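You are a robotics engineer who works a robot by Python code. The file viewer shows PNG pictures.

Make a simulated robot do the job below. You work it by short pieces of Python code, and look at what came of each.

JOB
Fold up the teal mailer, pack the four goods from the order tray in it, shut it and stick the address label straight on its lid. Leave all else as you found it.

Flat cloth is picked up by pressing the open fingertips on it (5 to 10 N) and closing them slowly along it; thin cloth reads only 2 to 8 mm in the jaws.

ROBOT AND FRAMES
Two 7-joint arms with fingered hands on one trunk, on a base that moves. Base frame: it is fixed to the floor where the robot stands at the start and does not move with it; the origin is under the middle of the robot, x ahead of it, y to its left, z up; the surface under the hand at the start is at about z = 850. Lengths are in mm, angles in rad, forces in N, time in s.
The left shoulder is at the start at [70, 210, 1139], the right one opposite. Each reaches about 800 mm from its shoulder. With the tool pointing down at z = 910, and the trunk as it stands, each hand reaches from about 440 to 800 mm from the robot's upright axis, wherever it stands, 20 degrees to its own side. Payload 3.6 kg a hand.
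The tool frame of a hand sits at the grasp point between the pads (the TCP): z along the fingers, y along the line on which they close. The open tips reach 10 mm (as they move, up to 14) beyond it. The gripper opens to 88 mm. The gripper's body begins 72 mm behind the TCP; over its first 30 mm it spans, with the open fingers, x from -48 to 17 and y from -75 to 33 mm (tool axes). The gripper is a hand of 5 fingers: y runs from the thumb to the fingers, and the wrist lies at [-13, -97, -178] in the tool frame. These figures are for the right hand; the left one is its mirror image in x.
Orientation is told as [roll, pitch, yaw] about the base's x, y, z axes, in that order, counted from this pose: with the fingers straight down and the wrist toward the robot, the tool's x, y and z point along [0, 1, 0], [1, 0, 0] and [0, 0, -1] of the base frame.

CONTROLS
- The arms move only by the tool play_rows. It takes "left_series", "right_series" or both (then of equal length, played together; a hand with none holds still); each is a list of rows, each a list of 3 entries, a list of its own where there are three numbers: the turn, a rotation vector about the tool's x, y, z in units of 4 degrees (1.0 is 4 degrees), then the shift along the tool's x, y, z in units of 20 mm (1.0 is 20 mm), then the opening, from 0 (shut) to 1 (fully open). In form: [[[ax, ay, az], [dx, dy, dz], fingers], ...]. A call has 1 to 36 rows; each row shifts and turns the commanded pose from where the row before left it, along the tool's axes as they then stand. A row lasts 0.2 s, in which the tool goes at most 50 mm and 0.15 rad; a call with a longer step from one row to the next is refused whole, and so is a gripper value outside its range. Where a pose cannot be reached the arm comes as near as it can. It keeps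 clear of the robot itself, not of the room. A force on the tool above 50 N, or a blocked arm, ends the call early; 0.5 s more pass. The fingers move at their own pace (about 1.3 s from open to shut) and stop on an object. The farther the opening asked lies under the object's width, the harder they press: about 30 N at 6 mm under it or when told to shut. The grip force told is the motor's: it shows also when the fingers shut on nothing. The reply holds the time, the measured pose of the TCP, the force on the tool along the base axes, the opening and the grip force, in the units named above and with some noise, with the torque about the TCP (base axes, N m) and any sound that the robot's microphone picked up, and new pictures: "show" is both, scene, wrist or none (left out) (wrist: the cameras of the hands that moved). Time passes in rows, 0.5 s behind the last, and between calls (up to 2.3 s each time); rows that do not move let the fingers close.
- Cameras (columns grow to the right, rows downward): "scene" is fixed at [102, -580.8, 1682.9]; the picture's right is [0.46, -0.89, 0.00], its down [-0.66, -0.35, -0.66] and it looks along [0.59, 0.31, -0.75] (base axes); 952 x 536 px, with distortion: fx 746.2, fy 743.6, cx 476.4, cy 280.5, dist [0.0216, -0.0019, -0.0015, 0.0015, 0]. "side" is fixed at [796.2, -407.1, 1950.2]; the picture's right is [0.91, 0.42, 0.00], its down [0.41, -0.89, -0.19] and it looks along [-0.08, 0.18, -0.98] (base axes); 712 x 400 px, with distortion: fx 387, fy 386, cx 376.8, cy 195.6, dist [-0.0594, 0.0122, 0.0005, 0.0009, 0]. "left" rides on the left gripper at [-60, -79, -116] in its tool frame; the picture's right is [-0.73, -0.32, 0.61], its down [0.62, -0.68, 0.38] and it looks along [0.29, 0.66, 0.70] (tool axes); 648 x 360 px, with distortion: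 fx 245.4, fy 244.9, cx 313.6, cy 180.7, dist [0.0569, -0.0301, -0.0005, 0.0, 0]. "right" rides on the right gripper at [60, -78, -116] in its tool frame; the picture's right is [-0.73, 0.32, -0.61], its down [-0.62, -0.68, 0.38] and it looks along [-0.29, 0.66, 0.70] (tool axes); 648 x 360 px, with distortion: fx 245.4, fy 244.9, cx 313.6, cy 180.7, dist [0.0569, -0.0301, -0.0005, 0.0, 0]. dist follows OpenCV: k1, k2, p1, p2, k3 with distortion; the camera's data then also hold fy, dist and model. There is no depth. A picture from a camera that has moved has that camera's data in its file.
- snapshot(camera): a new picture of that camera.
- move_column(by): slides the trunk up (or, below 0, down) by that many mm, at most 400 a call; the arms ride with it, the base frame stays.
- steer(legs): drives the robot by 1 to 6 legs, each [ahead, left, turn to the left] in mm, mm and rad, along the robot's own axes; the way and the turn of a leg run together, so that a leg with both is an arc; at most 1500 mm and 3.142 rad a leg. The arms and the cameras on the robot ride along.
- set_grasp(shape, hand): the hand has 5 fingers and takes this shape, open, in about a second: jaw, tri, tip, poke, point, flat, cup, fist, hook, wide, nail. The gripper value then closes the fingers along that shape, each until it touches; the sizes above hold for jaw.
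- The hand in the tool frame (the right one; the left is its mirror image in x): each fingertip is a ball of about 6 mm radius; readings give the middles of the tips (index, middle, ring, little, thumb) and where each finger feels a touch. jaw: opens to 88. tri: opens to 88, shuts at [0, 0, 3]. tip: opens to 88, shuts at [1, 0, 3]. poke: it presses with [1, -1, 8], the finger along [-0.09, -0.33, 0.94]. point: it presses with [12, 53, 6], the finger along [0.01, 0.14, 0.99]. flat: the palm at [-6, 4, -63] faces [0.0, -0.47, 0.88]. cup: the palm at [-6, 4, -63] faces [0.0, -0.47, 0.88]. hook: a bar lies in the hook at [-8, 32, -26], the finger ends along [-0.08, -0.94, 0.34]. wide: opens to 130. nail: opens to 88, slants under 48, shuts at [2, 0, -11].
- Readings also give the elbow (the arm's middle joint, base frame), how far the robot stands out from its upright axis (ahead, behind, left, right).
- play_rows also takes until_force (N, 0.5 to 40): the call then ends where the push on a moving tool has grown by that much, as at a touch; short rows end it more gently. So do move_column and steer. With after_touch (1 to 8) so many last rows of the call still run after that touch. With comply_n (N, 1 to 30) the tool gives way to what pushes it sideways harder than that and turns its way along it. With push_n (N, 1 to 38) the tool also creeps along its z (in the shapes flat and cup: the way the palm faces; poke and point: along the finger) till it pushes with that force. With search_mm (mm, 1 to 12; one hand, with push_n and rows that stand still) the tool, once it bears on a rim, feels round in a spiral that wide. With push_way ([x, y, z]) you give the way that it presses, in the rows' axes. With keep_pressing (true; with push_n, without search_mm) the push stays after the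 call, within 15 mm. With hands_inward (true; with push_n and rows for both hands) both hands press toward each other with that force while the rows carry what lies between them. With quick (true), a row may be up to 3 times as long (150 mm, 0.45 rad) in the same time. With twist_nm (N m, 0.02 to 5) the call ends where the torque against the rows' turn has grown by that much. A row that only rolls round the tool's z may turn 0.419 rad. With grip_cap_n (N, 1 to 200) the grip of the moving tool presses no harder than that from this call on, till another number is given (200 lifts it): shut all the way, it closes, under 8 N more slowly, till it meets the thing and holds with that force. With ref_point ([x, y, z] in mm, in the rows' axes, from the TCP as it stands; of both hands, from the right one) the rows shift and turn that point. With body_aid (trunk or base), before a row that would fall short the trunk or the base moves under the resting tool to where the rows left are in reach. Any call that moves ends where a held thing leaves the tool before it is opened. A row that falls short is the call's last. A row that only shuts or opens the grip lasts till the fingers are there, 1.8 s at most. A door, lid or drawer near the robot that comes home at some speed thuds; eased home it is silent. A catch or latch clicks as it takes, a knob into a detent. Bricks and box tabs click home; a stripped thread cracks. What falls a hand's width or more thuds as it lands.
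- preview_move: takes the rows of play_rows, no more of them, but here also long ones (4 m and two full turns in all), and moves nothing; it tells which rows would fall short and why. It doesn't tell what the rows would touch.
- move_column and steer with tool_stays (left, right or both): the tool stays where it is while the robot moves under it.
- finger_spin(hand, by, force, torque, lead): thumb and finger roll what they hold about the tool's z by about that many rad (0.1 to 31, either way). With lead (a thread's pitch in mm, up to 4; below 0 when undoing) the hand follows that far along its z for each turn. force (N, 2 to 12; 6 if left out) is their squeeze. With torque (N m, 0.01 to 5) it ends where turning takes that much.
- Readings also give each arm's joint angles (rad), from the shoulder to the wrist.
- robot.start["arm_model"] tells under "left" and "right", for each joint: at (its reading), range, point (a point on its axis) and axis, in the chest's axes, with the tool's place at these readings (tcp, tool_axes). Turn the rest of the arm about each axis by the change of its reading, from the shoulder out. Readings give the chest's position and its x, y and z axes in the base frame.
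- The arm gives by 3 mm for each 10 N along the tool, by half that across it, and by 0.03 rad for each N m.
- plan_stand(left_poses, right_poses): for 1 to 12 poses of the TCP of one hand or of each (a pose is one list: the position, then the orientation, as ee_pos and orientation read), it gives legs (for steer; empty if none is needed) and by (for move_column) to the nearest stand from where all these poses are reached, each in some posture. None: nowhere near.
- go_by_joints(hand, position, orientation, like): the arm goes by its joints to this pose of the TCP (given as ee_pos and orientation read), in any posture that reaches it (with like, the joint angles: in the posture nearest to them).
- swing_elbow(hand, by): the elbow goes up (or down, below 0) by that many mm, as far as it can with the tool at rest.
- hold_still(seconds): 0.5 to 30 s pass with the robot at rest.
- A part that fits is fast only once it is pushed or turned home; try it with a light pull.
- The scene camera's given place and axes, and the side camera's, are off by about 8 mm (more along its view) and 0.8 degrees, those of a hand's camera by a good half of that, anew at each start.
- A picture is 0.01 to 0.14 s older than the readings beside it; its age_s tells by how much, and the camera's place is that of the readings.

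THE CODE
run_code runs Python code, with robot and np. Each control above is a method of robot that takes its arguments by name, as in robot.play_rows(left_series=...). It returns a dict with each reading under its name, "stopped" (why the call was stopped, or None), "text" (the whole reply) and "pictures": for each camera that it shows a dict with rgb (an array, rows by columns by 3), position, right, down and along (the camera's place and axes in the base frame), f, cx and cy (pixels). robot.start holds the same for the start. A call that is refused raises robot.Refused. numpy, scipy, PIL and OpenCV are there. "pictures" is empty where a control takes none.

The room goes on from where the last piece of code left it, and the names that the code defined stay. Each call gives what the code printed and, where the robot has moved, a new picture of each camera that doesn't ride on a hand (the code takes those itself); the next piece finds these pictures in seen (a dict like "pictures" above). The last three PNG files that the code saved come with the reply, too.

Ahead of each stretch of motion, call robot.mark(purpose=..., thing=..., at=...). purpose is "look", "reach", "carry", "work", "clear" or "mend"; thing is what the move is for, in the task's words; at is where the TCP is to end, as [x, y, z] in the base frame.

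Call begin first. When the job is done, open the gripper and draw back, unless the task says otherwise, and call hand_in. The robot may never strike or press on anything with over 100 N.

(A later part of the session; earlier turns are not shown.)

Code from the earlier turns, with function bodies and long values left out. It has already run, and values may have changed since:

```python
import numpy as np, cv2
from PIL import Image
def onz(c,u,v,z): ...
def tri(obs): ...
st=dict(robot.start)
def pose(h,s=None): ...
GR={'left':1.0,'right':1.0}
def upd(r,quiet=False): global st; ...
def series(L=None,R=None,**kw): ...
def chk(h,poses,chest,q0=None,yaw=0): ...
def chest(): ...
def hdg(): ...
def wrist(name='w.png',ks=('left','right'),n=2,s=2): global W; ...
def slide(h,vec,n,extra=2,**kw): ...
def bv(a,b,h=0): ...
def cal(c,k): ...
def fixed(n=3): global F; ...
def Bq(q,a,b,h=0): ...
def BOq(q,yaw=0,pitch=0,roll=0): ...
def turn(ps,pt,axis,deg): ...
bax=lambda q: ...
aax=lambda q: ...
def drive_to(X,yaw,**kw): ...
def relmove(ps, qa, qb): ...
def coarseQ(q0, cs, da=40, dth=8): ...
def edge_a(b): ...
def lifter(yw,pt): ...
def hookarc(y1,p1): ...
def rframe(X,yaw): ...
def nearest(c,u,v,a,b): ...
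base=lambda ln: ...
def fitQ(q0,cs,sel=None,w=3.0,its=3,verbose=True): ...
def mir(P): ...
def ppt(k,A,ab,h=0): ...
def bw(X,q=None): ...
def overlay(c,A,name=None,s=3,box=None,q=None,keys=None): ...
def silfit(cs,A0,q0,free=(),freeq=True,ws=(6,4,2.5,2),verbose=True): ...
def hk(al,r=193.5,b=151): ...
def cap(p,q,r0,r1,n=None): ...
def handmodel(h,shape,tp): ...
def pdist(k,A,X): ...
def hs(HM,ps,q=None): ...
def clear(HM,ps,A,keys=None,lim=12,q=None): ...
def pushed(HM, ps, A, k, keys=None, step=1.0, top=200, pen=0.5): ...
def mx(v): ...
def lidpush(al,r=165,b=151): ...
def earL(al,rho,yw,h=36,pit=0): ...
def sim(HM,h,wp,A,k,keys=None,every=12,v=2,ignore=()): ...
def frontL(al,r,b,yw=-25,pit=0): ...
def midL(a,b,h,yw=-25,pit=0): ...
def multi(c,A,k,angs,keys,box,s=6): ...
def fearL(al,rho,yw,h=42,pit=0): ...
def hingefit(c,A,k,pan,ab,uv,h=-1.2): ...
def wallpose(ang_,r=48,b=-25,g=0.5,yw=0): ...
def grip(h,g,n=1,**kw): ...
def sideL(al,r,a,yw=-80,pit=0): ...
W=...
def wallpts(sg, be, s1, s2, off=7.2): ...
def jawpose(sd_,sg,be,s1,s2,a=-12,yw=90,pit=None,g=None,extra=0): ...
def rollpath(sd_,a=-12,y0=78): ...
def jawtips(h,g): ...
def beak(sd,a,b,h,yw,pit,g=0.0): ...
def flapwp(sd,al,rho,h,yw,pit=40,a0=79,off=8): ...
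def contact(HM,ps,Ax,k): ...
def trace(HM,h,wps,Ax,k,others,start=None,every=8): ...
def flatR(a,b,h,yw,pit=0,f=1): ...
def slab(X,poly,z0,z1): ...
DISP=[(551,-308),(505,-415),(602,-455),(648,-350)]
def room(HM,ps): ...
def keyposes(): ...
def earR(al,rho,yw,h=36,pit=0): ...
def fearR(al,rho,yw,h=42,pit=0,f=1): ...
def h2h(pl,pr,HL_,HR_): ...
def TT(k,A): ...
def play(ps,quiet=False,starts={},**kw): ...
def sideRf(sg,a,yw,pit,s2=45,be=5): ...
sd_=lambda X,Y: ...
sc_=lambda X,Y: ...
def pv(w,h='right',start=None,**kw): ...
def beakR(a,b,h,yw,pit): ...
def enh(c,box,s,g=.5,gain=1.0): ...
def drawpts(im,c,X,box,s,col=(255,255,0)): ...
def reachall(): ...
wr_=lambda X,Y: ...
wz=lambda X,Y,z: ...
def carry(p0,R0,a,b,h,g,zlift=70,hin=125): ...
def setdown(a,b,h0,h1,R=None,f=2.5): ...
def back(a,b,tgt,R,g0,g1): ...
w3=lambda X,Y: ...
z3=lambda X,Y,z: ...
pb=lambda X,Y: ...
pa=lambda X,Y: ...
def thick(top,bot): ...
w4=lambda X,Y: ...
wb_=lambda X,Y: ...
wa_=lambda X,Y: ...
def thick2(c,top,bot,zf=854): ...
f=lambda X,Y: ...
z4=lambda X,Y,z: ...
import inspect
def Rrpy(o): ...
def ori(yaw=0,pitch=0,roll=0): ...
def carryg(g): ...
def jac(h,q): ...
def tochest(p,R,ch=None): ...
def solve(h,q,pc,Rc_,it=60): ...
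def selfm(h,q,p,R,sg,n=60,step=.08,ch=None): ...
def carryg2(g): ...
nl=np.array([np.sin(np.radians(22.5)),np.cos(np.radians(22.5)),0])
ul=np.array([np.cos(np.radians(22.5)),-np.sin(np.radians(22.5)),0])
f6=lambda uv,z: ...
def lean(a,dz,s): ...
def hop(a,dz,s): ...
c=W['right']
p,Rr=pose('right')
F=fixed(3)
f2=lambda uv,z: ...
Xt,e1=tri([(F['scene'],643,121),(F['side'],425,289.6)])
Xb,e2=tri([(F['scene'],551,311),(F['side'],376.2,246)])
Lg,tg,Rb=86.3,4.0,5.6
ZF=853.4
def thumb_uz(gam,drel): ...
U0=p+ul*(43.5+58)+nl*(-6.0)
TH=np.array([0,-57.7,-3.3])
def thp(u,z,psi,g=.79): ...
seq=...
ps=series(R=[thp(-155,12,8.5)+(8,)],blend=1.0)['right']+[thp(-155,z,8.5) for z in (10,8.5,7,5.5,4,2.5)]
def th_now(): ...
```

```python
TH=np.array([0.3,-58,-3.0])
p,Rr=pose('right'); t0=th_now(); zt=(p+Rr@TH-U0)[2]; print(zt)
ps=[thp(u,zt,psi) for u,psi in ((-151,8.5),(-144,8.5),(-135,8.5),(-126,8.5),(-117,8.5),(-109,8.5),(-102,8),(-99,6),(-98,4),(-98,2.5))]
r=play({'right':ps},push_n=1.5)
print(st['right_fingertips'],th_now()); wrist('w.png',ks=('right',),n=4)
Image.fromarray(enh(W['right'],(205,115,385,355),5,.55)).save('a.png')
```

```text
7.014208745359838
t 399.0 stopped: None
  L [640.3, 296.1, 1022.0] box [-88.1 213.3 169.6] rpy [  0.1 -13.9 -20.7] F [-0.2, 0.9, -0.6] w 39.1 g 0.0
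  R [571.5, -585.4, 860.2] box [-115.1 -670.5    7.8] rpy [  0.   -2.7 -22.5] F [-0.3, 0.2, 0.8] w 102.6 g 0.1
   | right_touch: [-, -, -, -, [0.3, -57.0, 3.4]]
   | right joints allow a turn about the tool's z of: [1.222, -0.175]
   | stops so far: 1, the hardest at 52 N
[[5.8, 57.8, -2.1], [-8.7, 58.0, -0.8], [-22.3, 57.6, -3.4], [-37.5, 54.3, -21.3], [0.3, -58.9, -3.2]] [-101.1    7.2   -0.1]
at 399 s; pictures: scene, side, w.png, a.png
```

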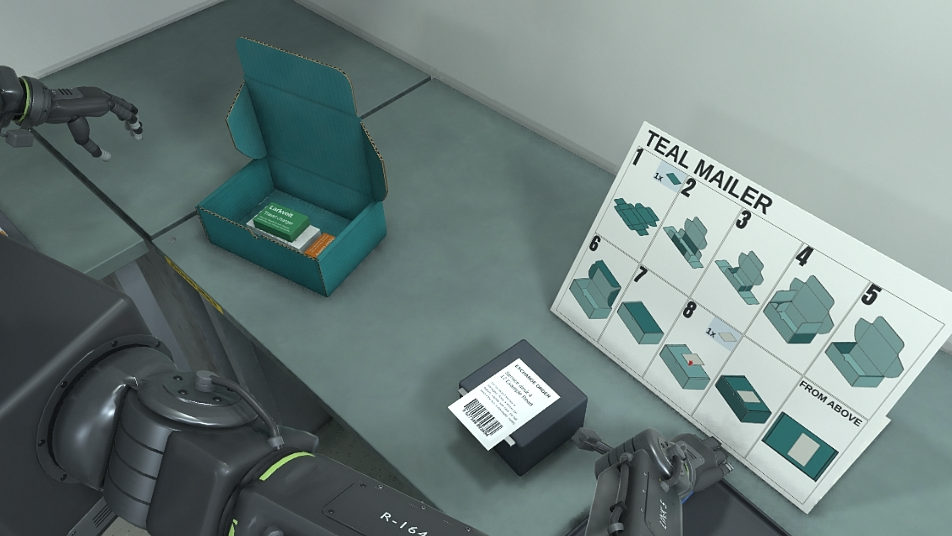

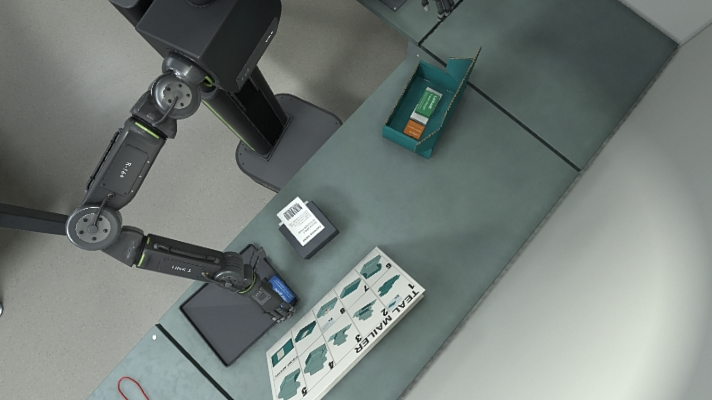

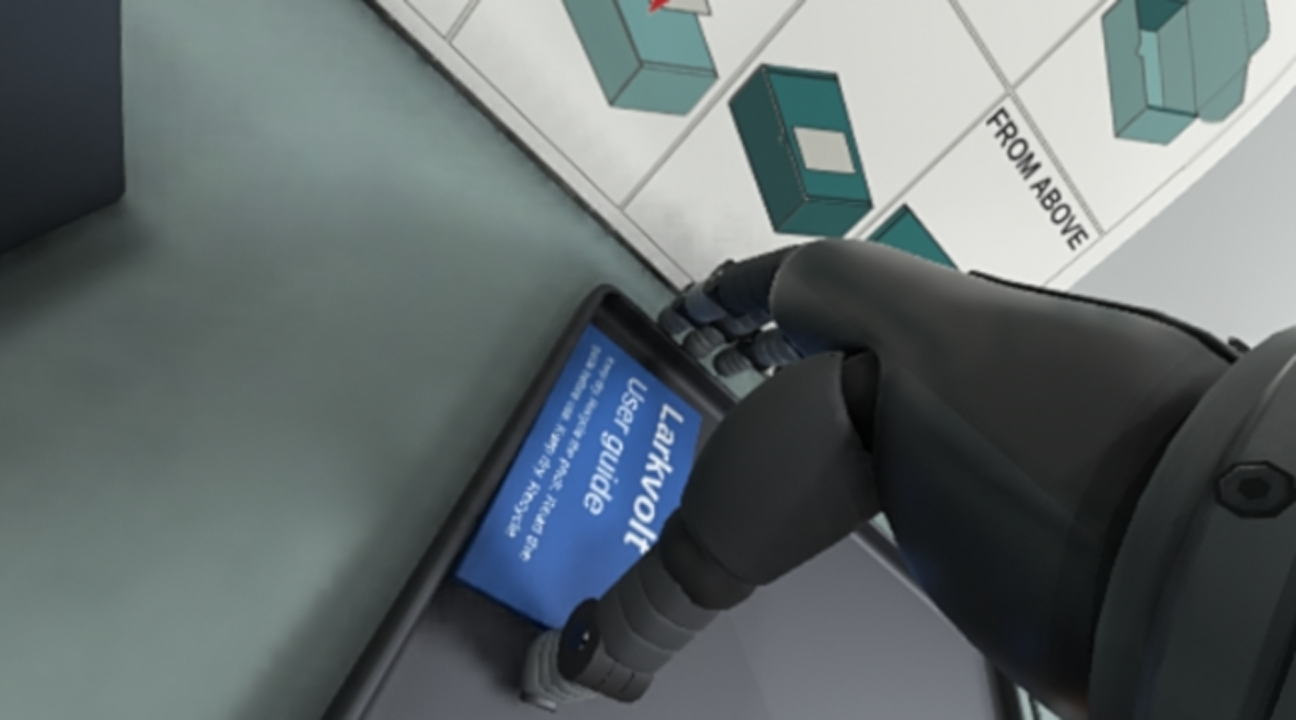

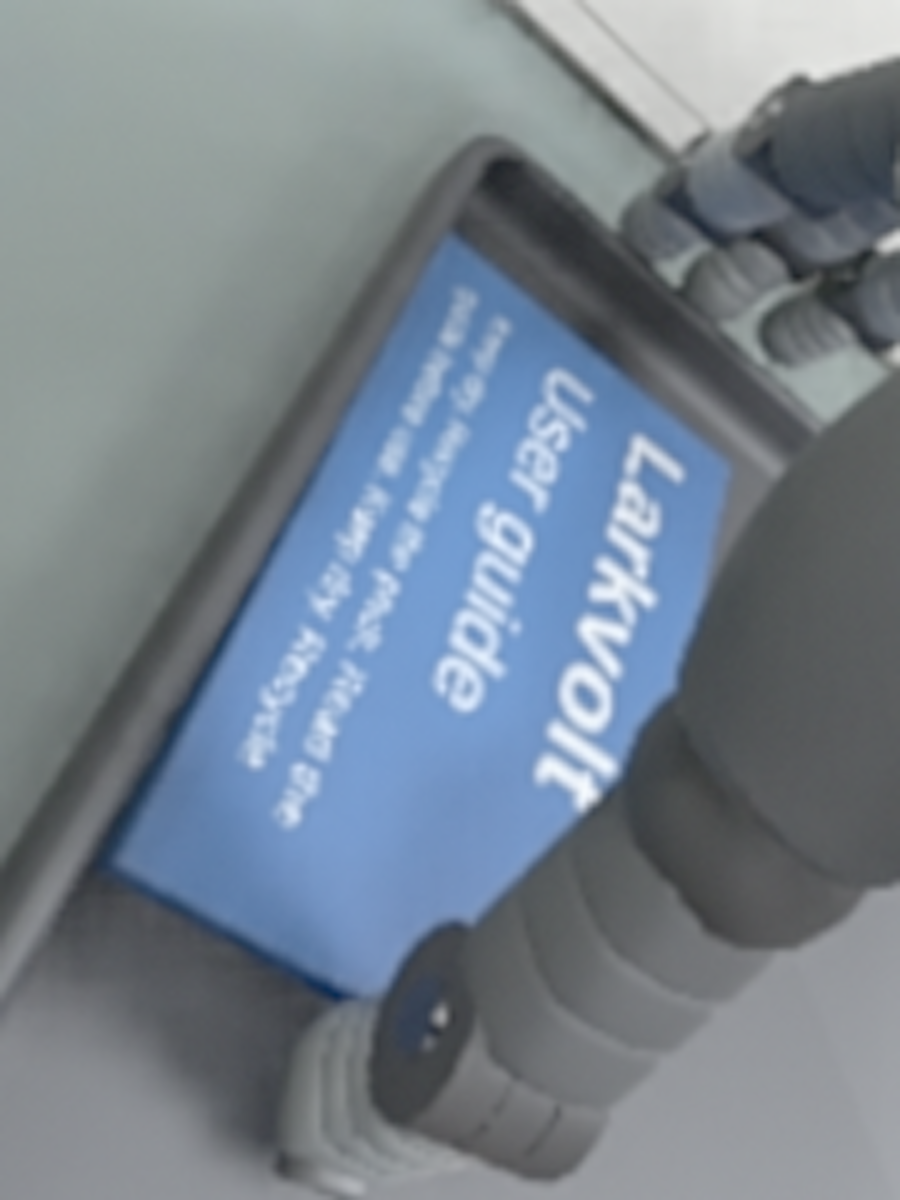

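```python
c=W['right']; f5=lambda uv,z: onz(c,*((np.array(uv)+.5)/5-.5+[205,115]),z)
for nm,X in [('NL',f5((112,857),858.5)),('FL',f5((452,230),858.5)),('FR',f5((730,465),858.5)),('far rim out',f5((540,165),864.5)),('far rim out',f5((815,422),864.5)),('left rim out',f5((0,865),864.5)),('left rim out',f5((445,160),864.5))]:
    print(nm,'u',round((X-U0)@ul,1),'left',round((X-U0)@nl,1))
p,Rr=pose('right'); trayF=F
ps=[(p+ul*d,Rr,.79) for d in (1.5,3,4.5,6,7,8,9,10)]
r=play({'right':ps},until_force=3.5)
print(st['right_fingertips'],th_now()); wrist('w.png',ks=('right',),n=4); c=W['right']
Image.fromarray(enh(W['right'],(205,115,385,355),5,.55)).save('a.png')
```

```text
NL u -93.3 left 26.6
FL u -5.6 left 28.4
FR u -4.7 left -26.8
far rim out u 10.3 left 23.5
far rim out u 9.1 left -36.0
left rim out u -99.5 left 35.8
left rim out u -2.6 left 35.6
t 401.1 stopped: None
  L [640.1, 296.4, 1022.0] box [-88.3 213.6 169.6] rpy [  0.  -13.9 -20.7] F [-0.7, -0.3, 0.7] w 39.1 g 0.1
  R [582.2, -588.3, 861.3] box [-104.3 -672.9    8.9] rpy [  0.   -2.6 -22.6] F [-0.1, 0.2, 0.4] w 102.4 g 0.0
   | right_touch: [-, -, -, -, [0.2, -58.3, 3.4]]
   | right joints allow a turn about the tool's z of: [1.222, -0.175]
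   | stops so far: 1, the hardest at 52 N
[[5.8, 57.8, -2.1], [-8.7, 58.0, -0.8], [-22.3, 57.6, -3.4], [-37.5, 54.3, -21.3], [0.3, -58.9, -3.2]] [-90.1   8.4   1.4]
at 401 s; pictures: scene, side, w.png, a.png
```

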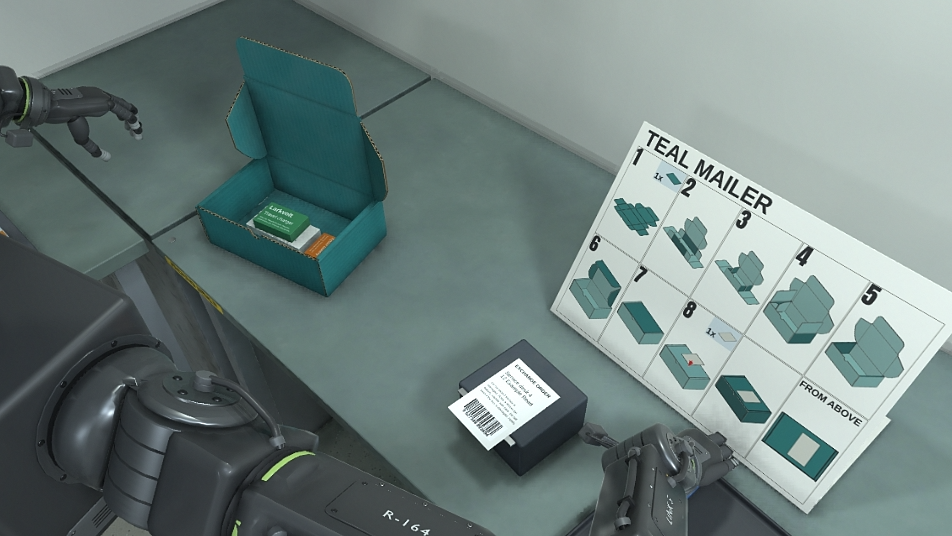

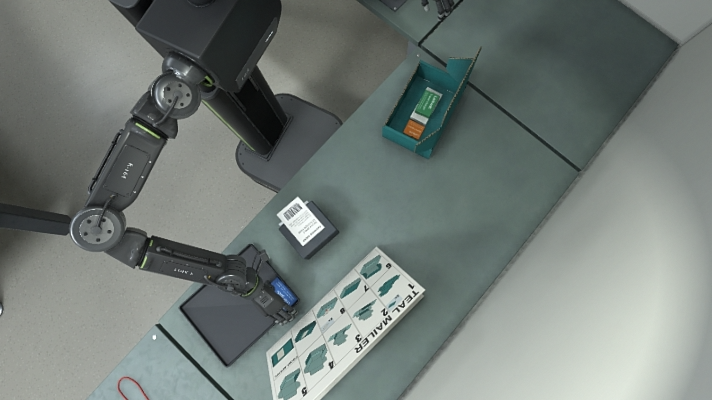

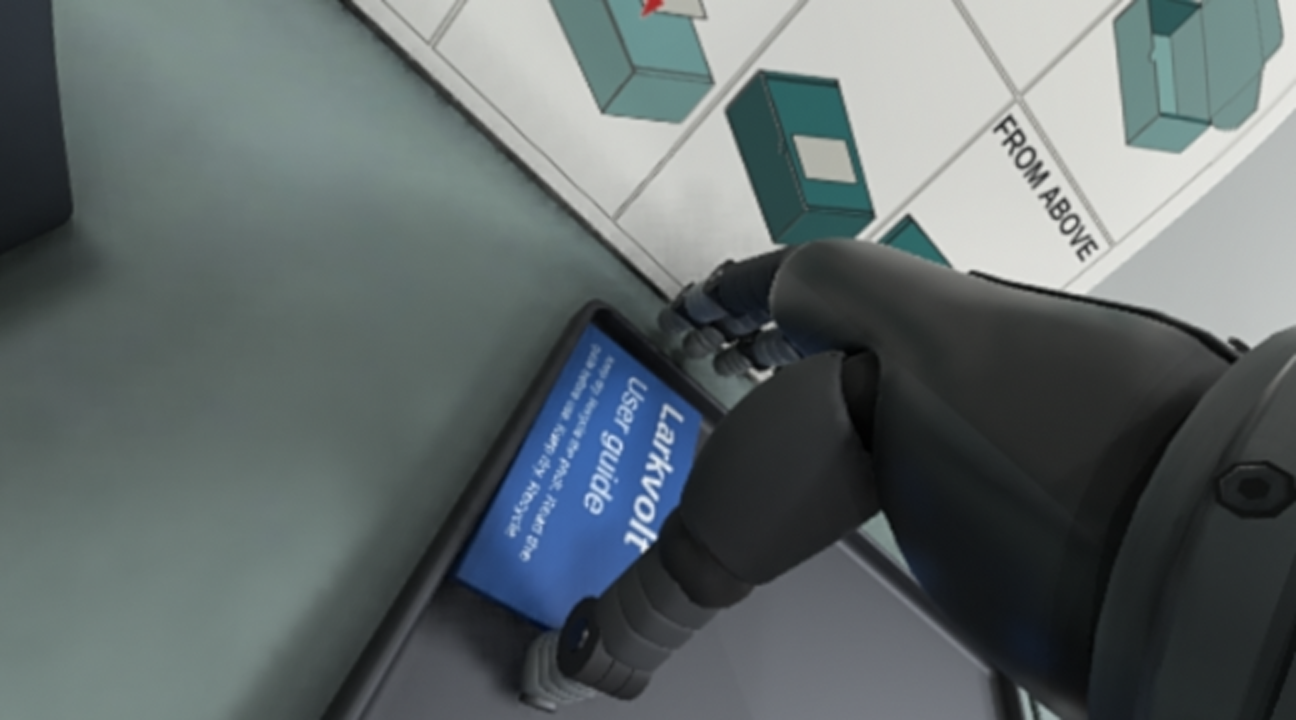

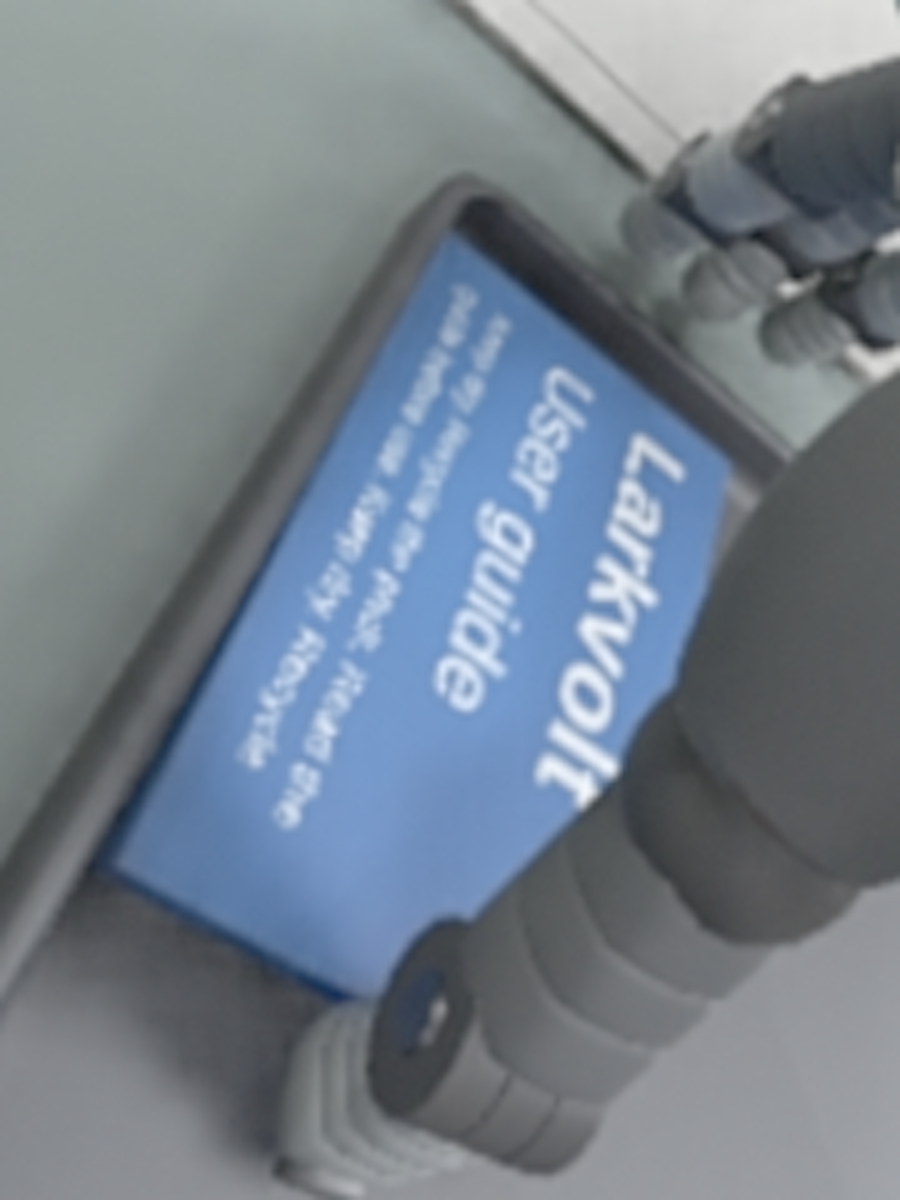

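```python
for nm,X in [('NL',f5((112,857),858.5)),('FL',f5((452,230),858.5)),('FR',f5((730,462),858.5)),('far rim out',f5((515,205),864.5)),('far rim out',f5((792,457),864.5)),('card foot',f5((445,5),850)),('card foot',f5((635,175),850))]:
    print(nm,'u',round((X-U0)@ul,1),'left',round((X-U0)@nl,1))
F=fixed(4)
a=enh(trayF['side'],(170,235,310,375),5,.8); b=enh(F['side'],(170,235,310,375),5,.8)
Image.fromarray(np.hstack([a,b])).save('b.png')
a0=cv2.cvtColor(trayF['side']['rgb'][320:372,195:260],cv2.COLOR_RGB2GRAY).astype('f4'); b0=cv2.cvtColor(F['side']['rgb'][320:372,195:260],cv2.COLOR_RGB2GRAY).astype('f4')
print(cv2.phaseCorrelate(a0,b0), np.abs(a0-b0).mean(), np.abs(a0-b0).max())
```

```text
NL u -82.6 left 26.0
FL u 4.9 left 27.7
FR u 6.2 left -27.1
far rim out u 10.5 left 23.4
far rim out u 9.4 left -33.3
card foot u 53.2 left 45.2
card foot u 54.9 left 1.9
((0.0007125456259302609, 0.03087127698338321), 1.0060662822223003) 0.60029584 15.0
at 401 s; pictures: b.png
```

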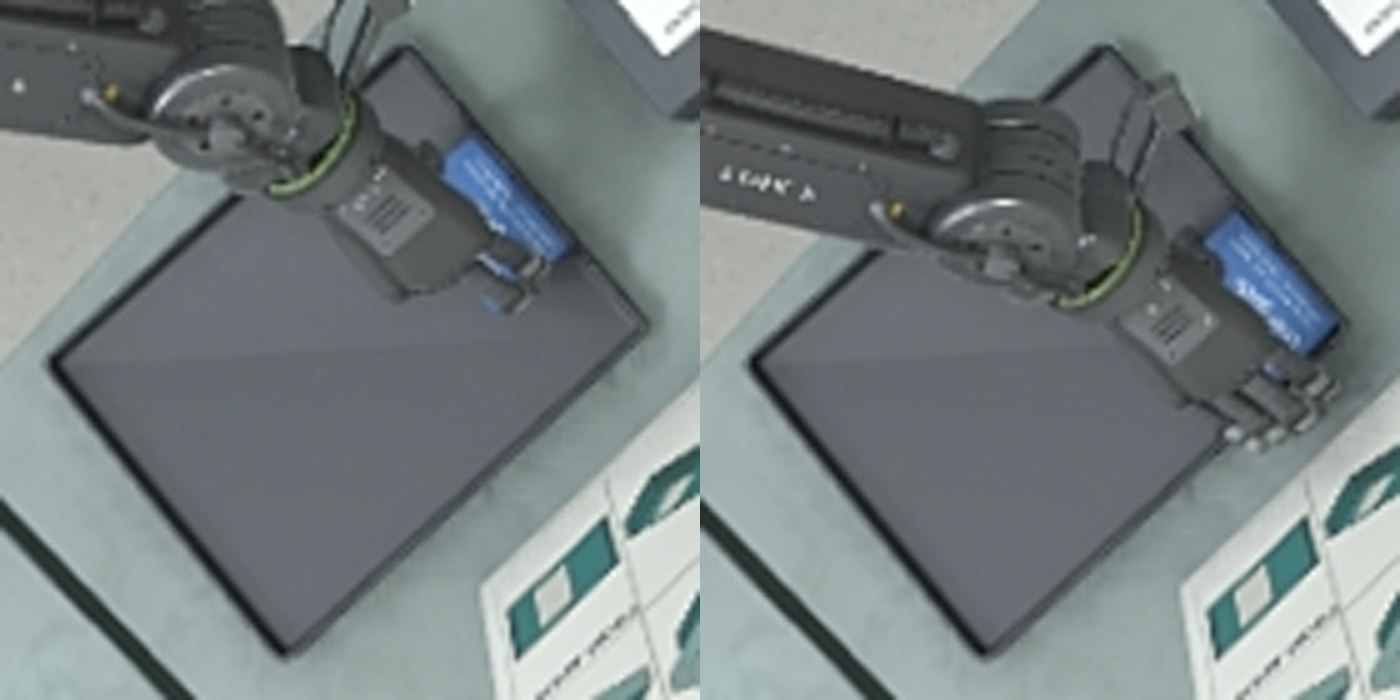

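```python
p,Rr=pose('right'); trayF=F
ps=[(p+ul*d,Rr,.79) for d in (.8,1.6,2.4,3.2,4.0)]
r=play({'right':ps},until_force=3)
print(st['right_fingertips'],th_now()); wrist('w.png',ks=('right',),n=4); c=W['right']
Image.fromarray(enh(W['right'],(205,115,385,355),5,.55)).save('a.png')
F=fixed(4); b0=cv2.cvtColor(F['side']['rgb'][320:372,195:260],cv2.COLOR_RGB2GRAY).astype('f4'); print(cv2.phaseCorrelate(a0,b0), np.abs(a0-b0).mean(), np.abs(a0-b0).max())
```

```text
t 402.4 stopped: None
  L [640.1, 296.3, 1022.0] box [-88.3 213.5 169.6] rpy [  0.  -13.9 -20.7] F [-0.3, 0.6, -0.4] w 39.1 g 0.0
  R [584.5, -588.8, 859.1] box [-102.  -673.2    6.7] rpy [  0.1  -2.8 -22.4] F [-1.4, 0.2, 1.0] w 103.0 g 0.0
   | right_touch: [-, -, -, -, [-0.1, -52.7, 0.0]]
   | right joints allow a turn about the tool's z of: [1.222, -0.175]
   | stops so far: 1, the hardest at 52 N
[[5.8, 57.8, -2.1], [-8.7, 58.0, -0.8], [-22.3, 57.6, -3.4], [-37.5, 54.3, -21.3], [-0.5, -56.9, -3.0]] [-85.8   6.    0.8]
((-0.02270984101892992, 0.0319123512373487), 1.0071611372531686) 0.61213017 18.0
at 402 s; pictures: scene, side, w.png, a.png
```

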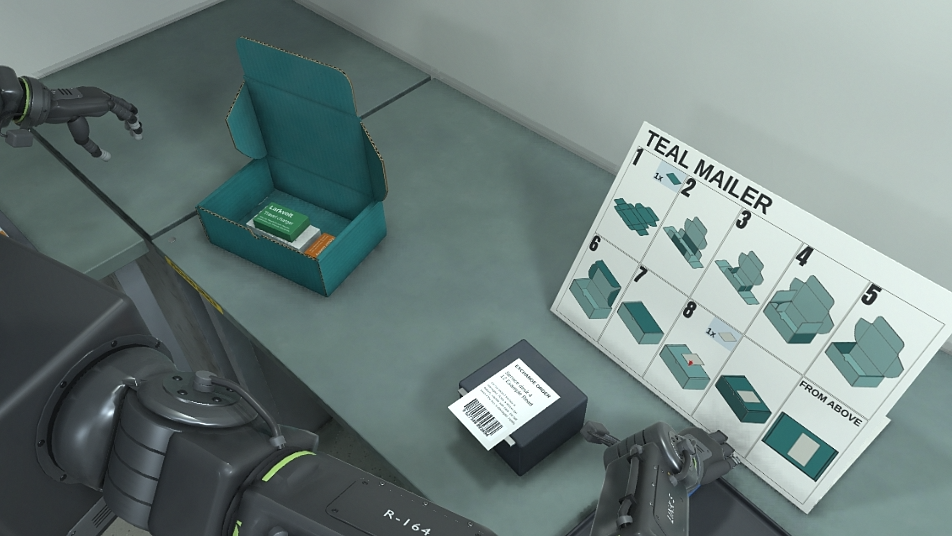

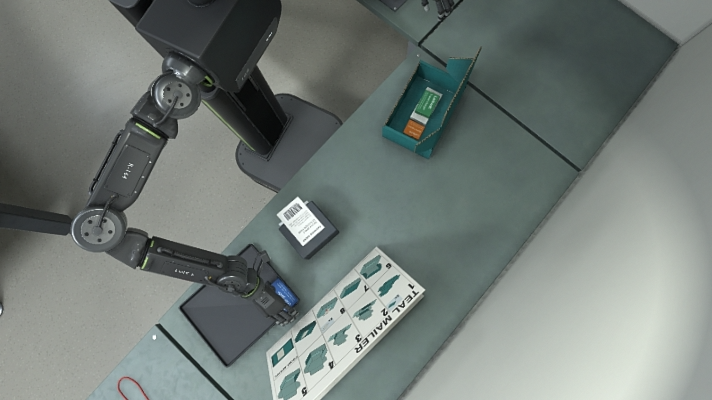

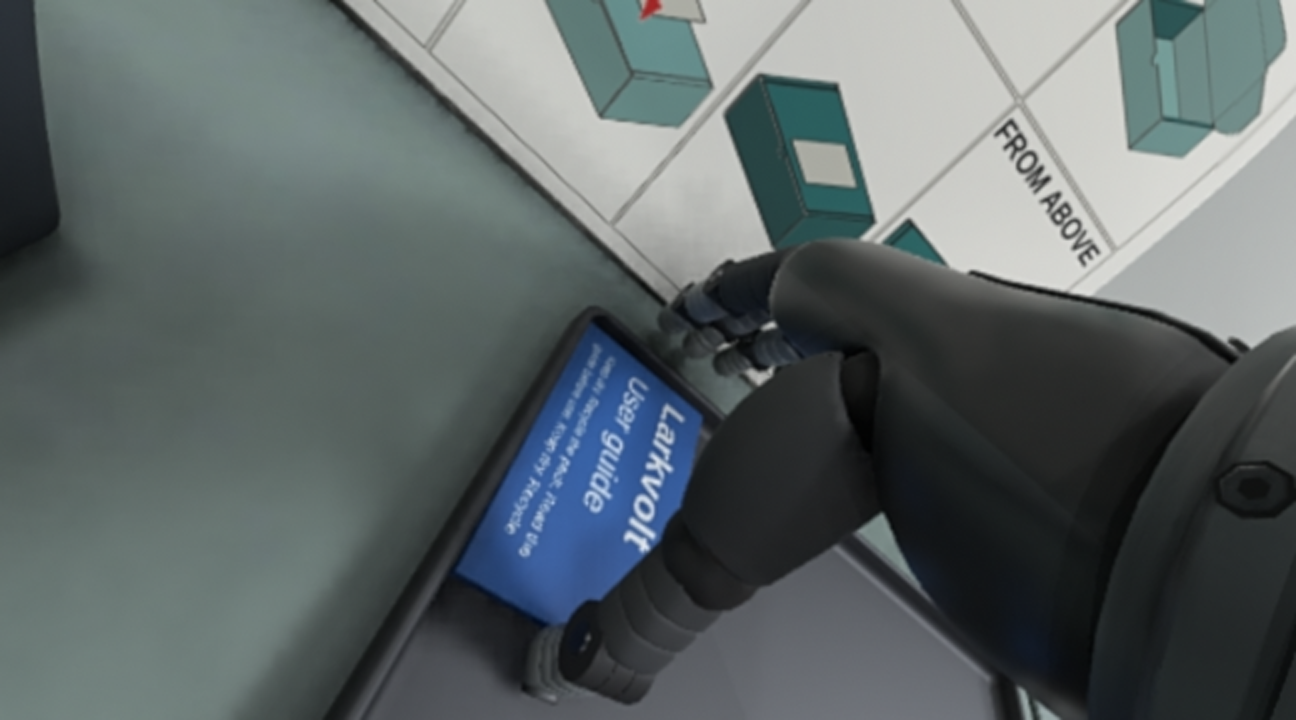

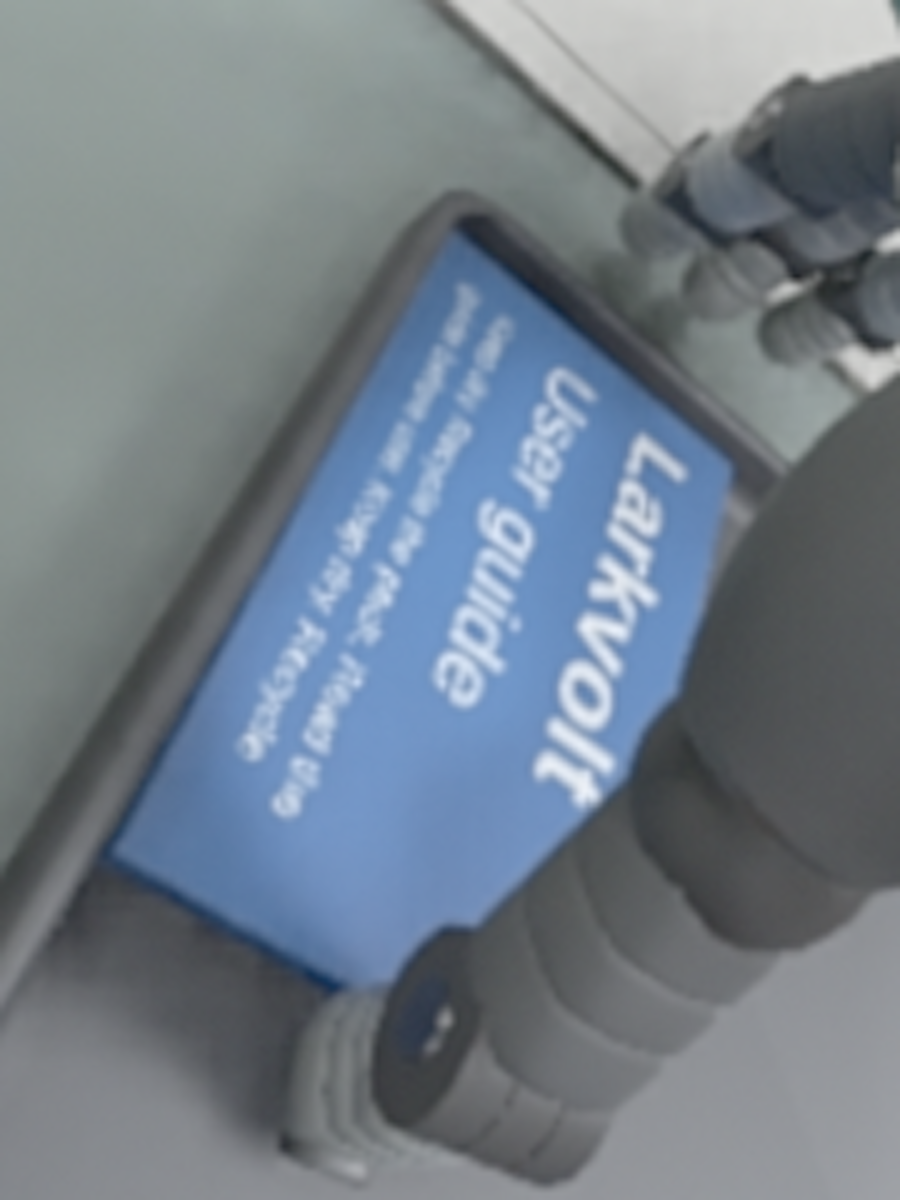

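```python
p,Rr=pose('right')
ps=[(p+ul*d+[0,0,z],Rr,.79) for d,z in ((.3,-.8),(1.0,-1.0),(1.7,-1.0),(1.7,-1.0),(1.7,-1.0),(1.7,-1.0))]
r=play({'right':ps},until_force=7)
print(st['right_fingertips'],th_now())
F=fixed(4); b0=cv2.cvtColor(F['side']['rgb'][320:372,195:260],cv2.COLOR_RGB2GRAY).astype('f4'); print(cv2.phaseCorrelate(a0,b0), np.abs(a0-b0).mean(), np.abs(a0-b0).max())
wrist('w.png',ks=('right',),n=4); c=W['right']
Image.fromarray(enh(W['right'],(205,115,385,355),5,.55)).save('a.png')
```

```text
t 404.0 stopped: None
  L [640.4, 296.4, 1021.9] box [-88.  213.6 169.5] rpy [  0.  -13.9 -20.7] F [-0.1, 1.0, 0.4] w 39.1 g 0.1
  R [586.8, -591.0, 860.8] box [ -99.6 -675.3    8.4] rpy [  0.   -2.5 -22.4] F [-1.3, 0.8, 0.8] w 102.6 g 0.0
   | left_mean force: [0.21, -0.18, 0.0]
   | right_mean force: [-1.29, 0.57, 1.02]
   | right_touch: [-, -, -, -, [-0.5, -55.0, 0.3]]
   | right joints allow a turn about the tool's z of: [1.222, -0.175]
   | stops so far: 1, the hardest at 52 N
[[5.8, 57.8, -2.1], [-8.7, 58.0, -0.8], [-22.3, 57.6, -3.4], [-37.5, 54.3, -21.3], [0.1, -58.6, -3.6]] [-84.5   8.4   0.2]
((-0.002266091238531942, 0.0359238522970422), 0.9999483002066122) 0.64467454 17.0
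at 404 s; pictures: scene, side, w.png, a.png
```

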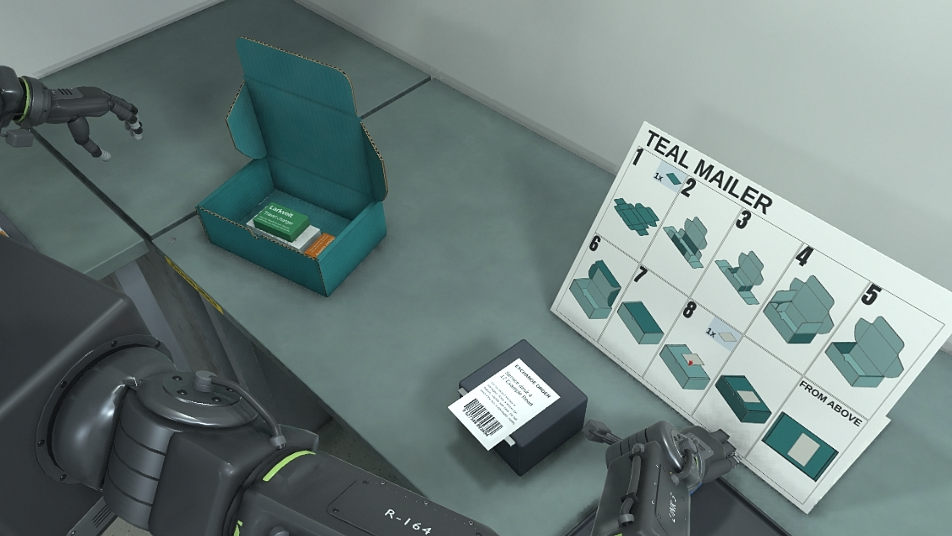

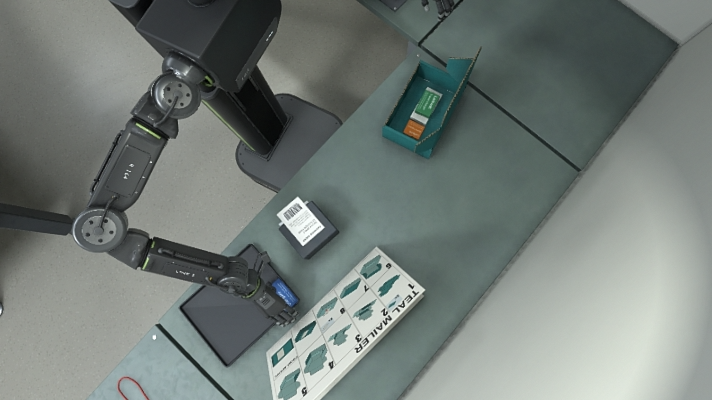

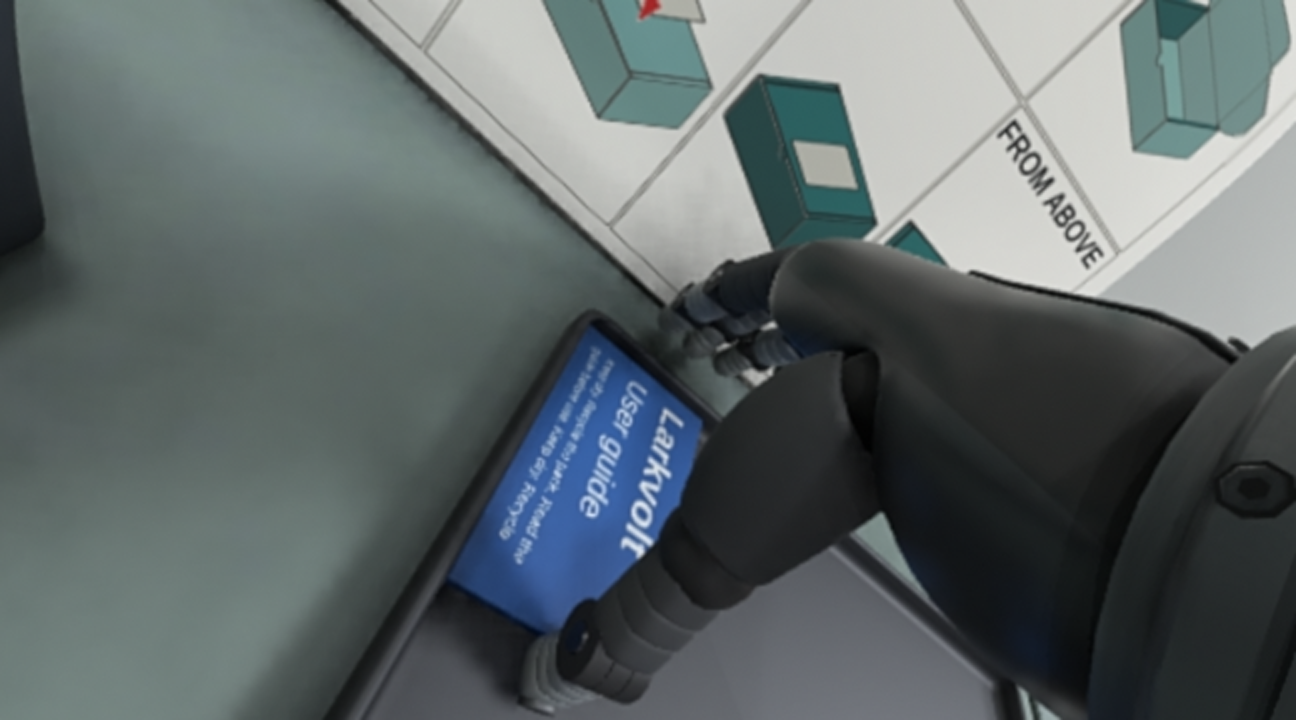

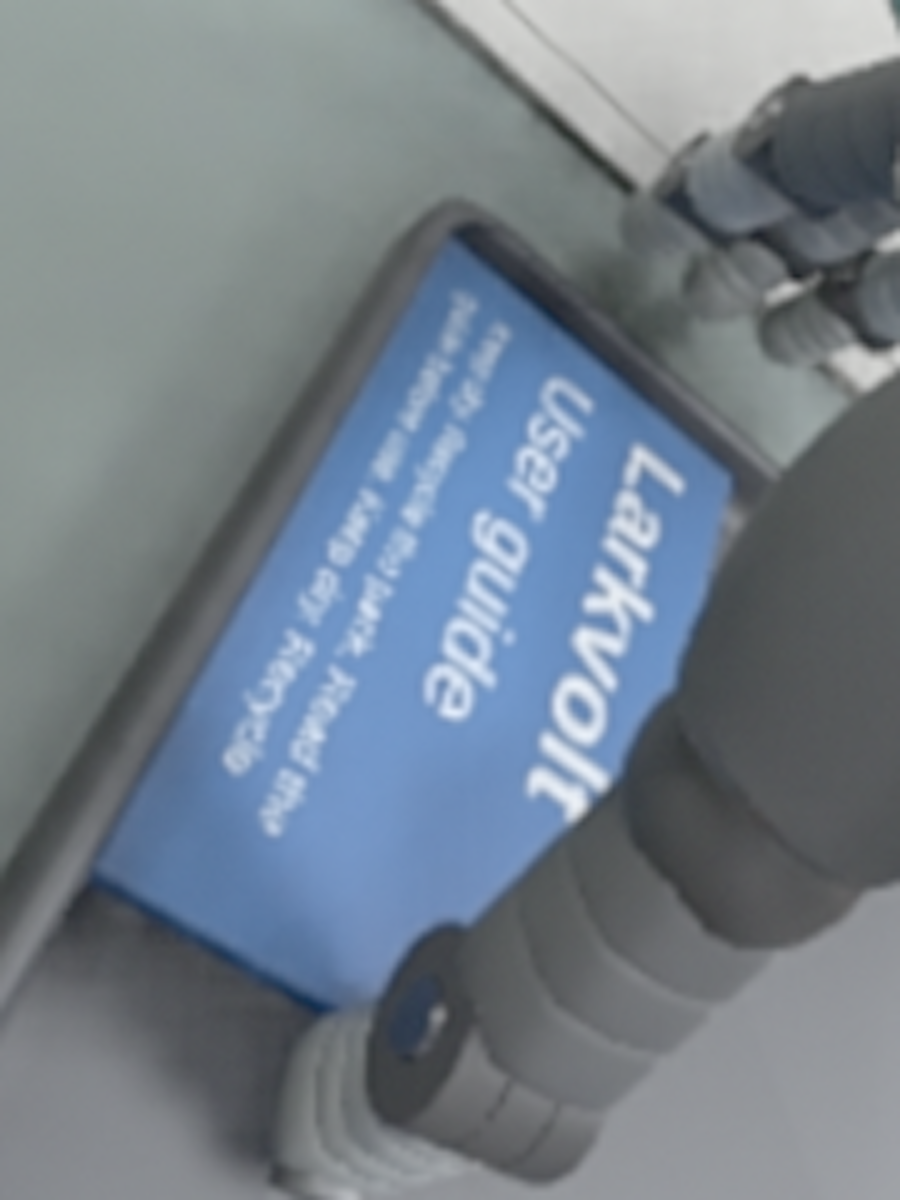

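```python
p,Rr=pose('right')
ps=[(p+ul*d+[0,0,z],Rr,.79) for d,z in ((.2,-1.2),(1.0,-2.0),(1.8,-2.0),(1.8,-2.0),(1.8,-2.0),(1.8,-2.0))]
r=play({'right':ps},until_force=9)
print(st['right_fingertips'],th_now())
F=fixed(4); b0=cv2.cvtColor(F['side']['rgb'][320:372,195:260],cv2.COLOR_RGB2GRAY).astype('f4'); print(cv2.phaseCorrelate(a0,b0), np.abs(a0-b0).mean(), np.abs(a0-b0).max())
wrist('w.png',ks=('right',),n=4); c=W['right']
Image.fromarray(enh(W['right'],(205,115,385,355),5,.55)).save('a.png')
```

```text
t 405.9 stopped: None
  L [640.1, 296.7, 1021.9] box [-88.3 213.9 169.5] rpy [  0.  -13.9 -20.7] F [-0.1, 0.3, 0.0] w 39.1 g 0.1
  R [588.5, -590.7, 857.3] box [ -97.9 -675.     4.9] rpy [  0.1  -2.5 -22.5] F [-0.6, 1.1, 3.2] w 102.4 g 0.1
   | left_mean force: [-0.15, -0.15, -0.11]
   | right_mean force: [-2.34, 1.01, 3.19]
   | right_touch: [-, -, -, -, [-0.8, -57.2, -0.7]]
   | right joints allow a turn about the tool's z of: [1.222, -0.175]
   | stops so far: 1, the hardest at 52 N
[[5.8, 57.8, -2.1], [-8.7, 58.0, -0.8], [-22.3, 57.6, -3.4], [-37.5, 54.3, -21.3], [0.1, -58.6, -3.6]] [-83.1   5.    1.2]
((0.008980538381145209, 0.0656461065238787), 0.9978712275930883) 0.9526627 30.0
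at 406 s; pictures: scene, side, w.png, a.png
```

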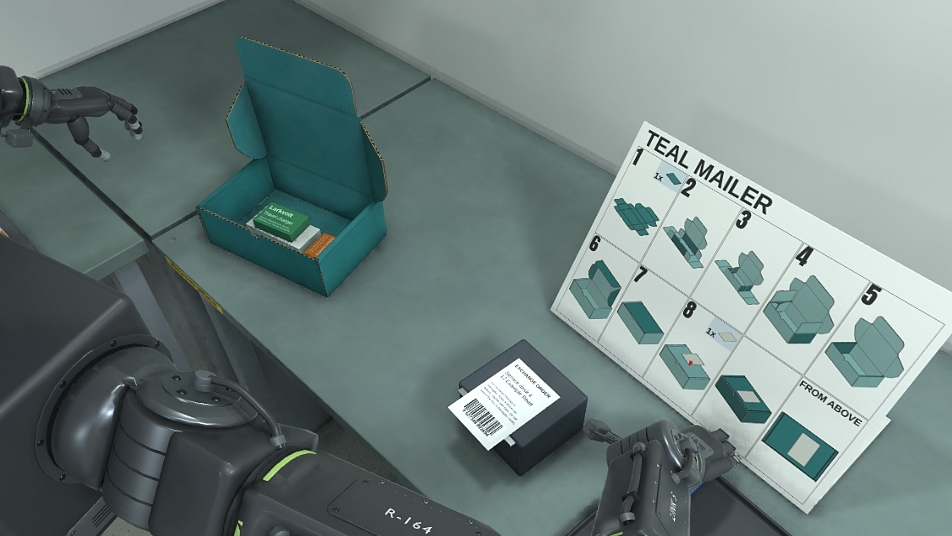

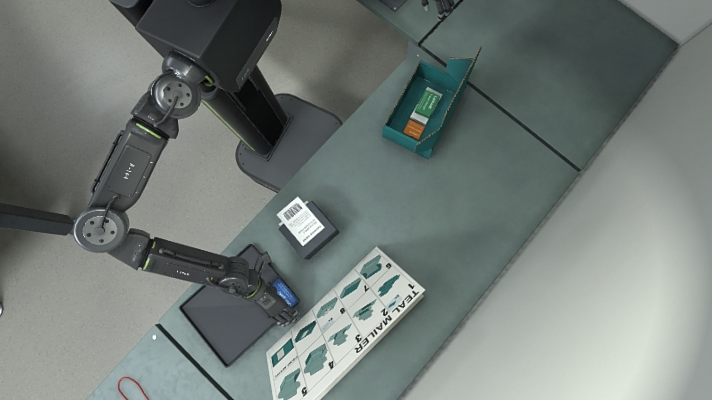

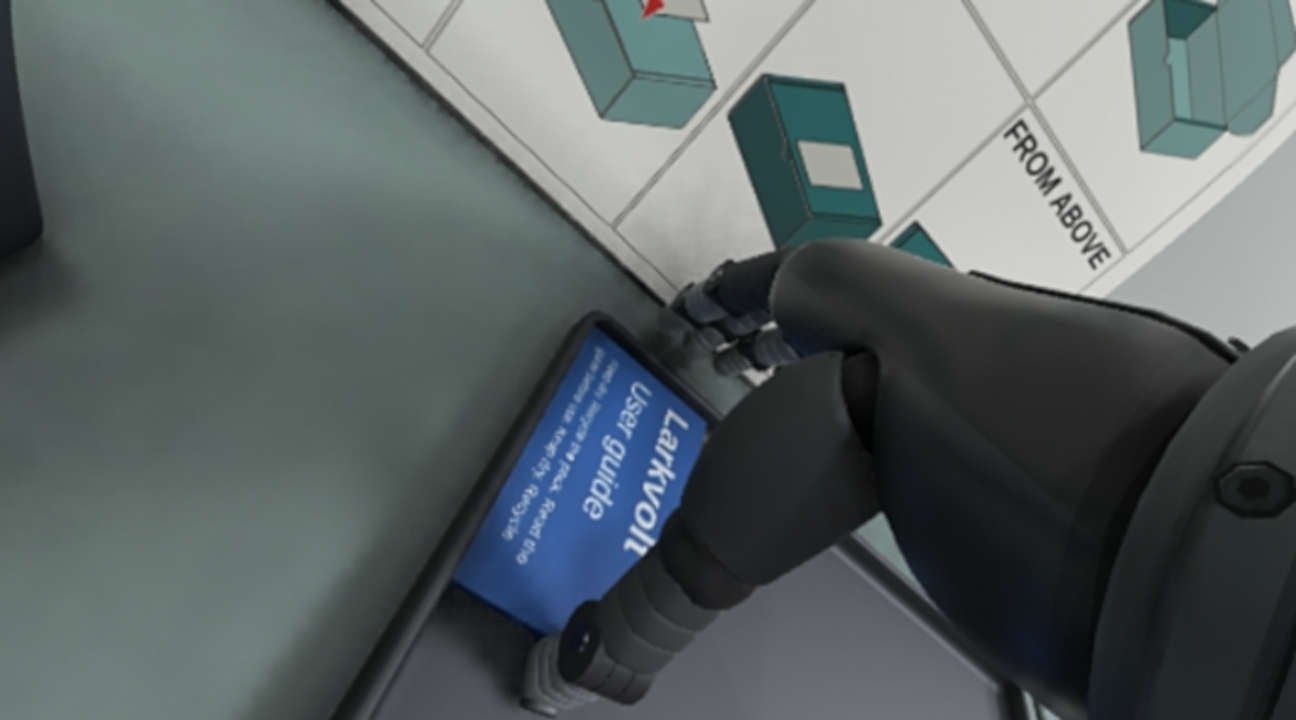

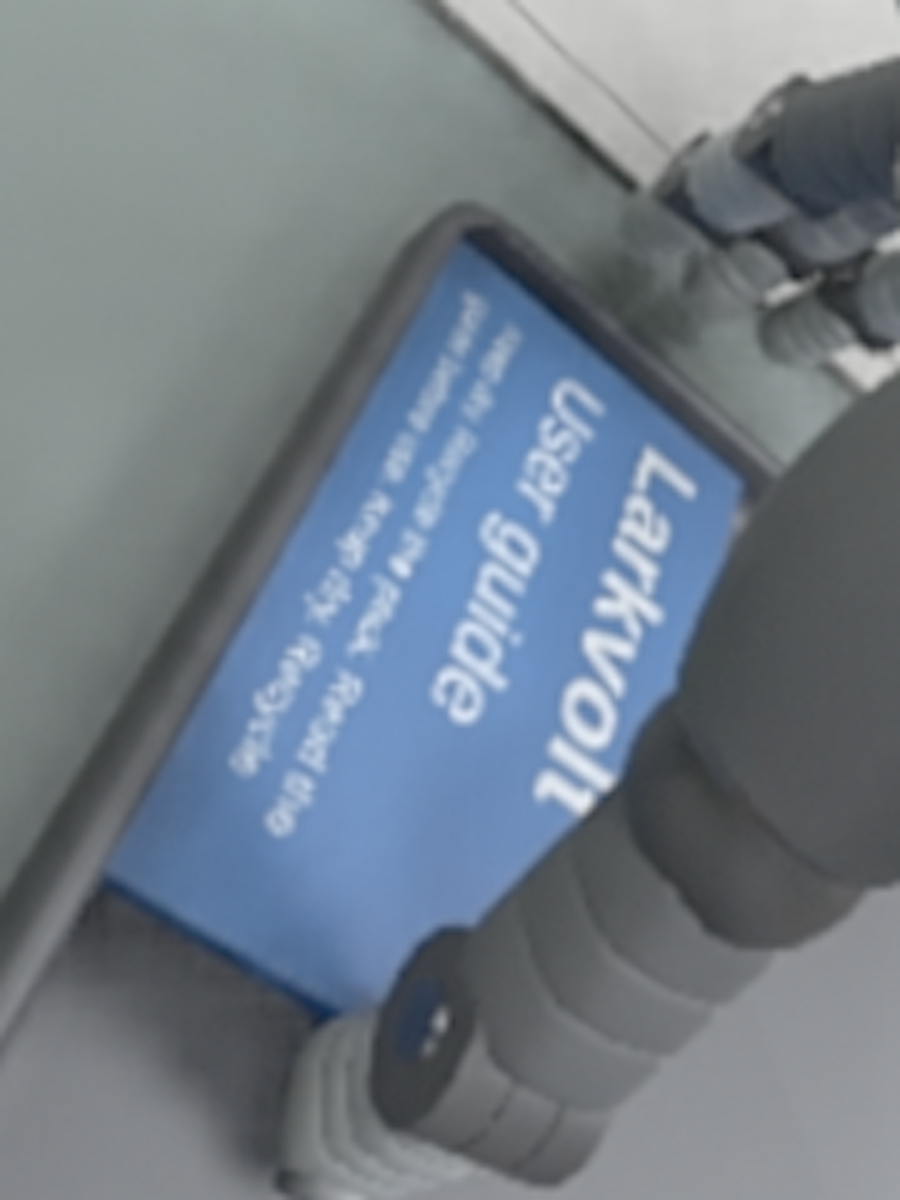

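```python
def sh(c0,c1,box):
    x0,y0,x1,y1=box; g0=cv2.cvtColor(c0['rgb'],cv2.COLOR_RGB2GRAY).astype('f4'); g1=cv2.cvtColor(c1['rgb'],cv2.COLOR_RGB2GRAY).astype('f4')
    gy,gx=np.gradient(cv2.GaussianBlur((g0+g1)/2,(0,0),.8)); d=cv2.GaussianBlur(g0-g1,(0,0),.8)[y0:y1,x0:x1].ravel()
    return np.linalg.lstsq(np.c_[gx[y0:y1,x0:x1].ravel(),gy[y0:y1,x0:x1].ravel(),np.ones(d.size)],d,rcond=None)[0][:2].round(2)
for nm,box in (('NL',(241,238,257,250)),('NR',(175,300,190,318)),('FR',(218,355,238,371))): print(nm,sh(trayF['side'],F['side'],box),'px of 2.8 mm')
c=W['right']
for nm,X in [('far rim out',f5((520,235),864.5)),('far rim out',f5((778,468),864.5)),('card foot',f5((428,8),850)),('card foot',f5((632,190),850))]:
    print(nm,'u',round((X-U0)@ul,1),'left',round((X-U0)@nl,1))
```

```text
NL [0.15 0.15] px of 2.8 mm
NR [0.07 0.04] px of 2.8 mm
FR [-0.03  0.15] px of 2.8 mm
far rim out u 11.2 left 23.6
far rim out u 10.4 left -27.6
card foot u 53.5 left 49.4
card foot u 55.3 left 4.3
at 406 s; pictures: none, as the robot has not moved
```

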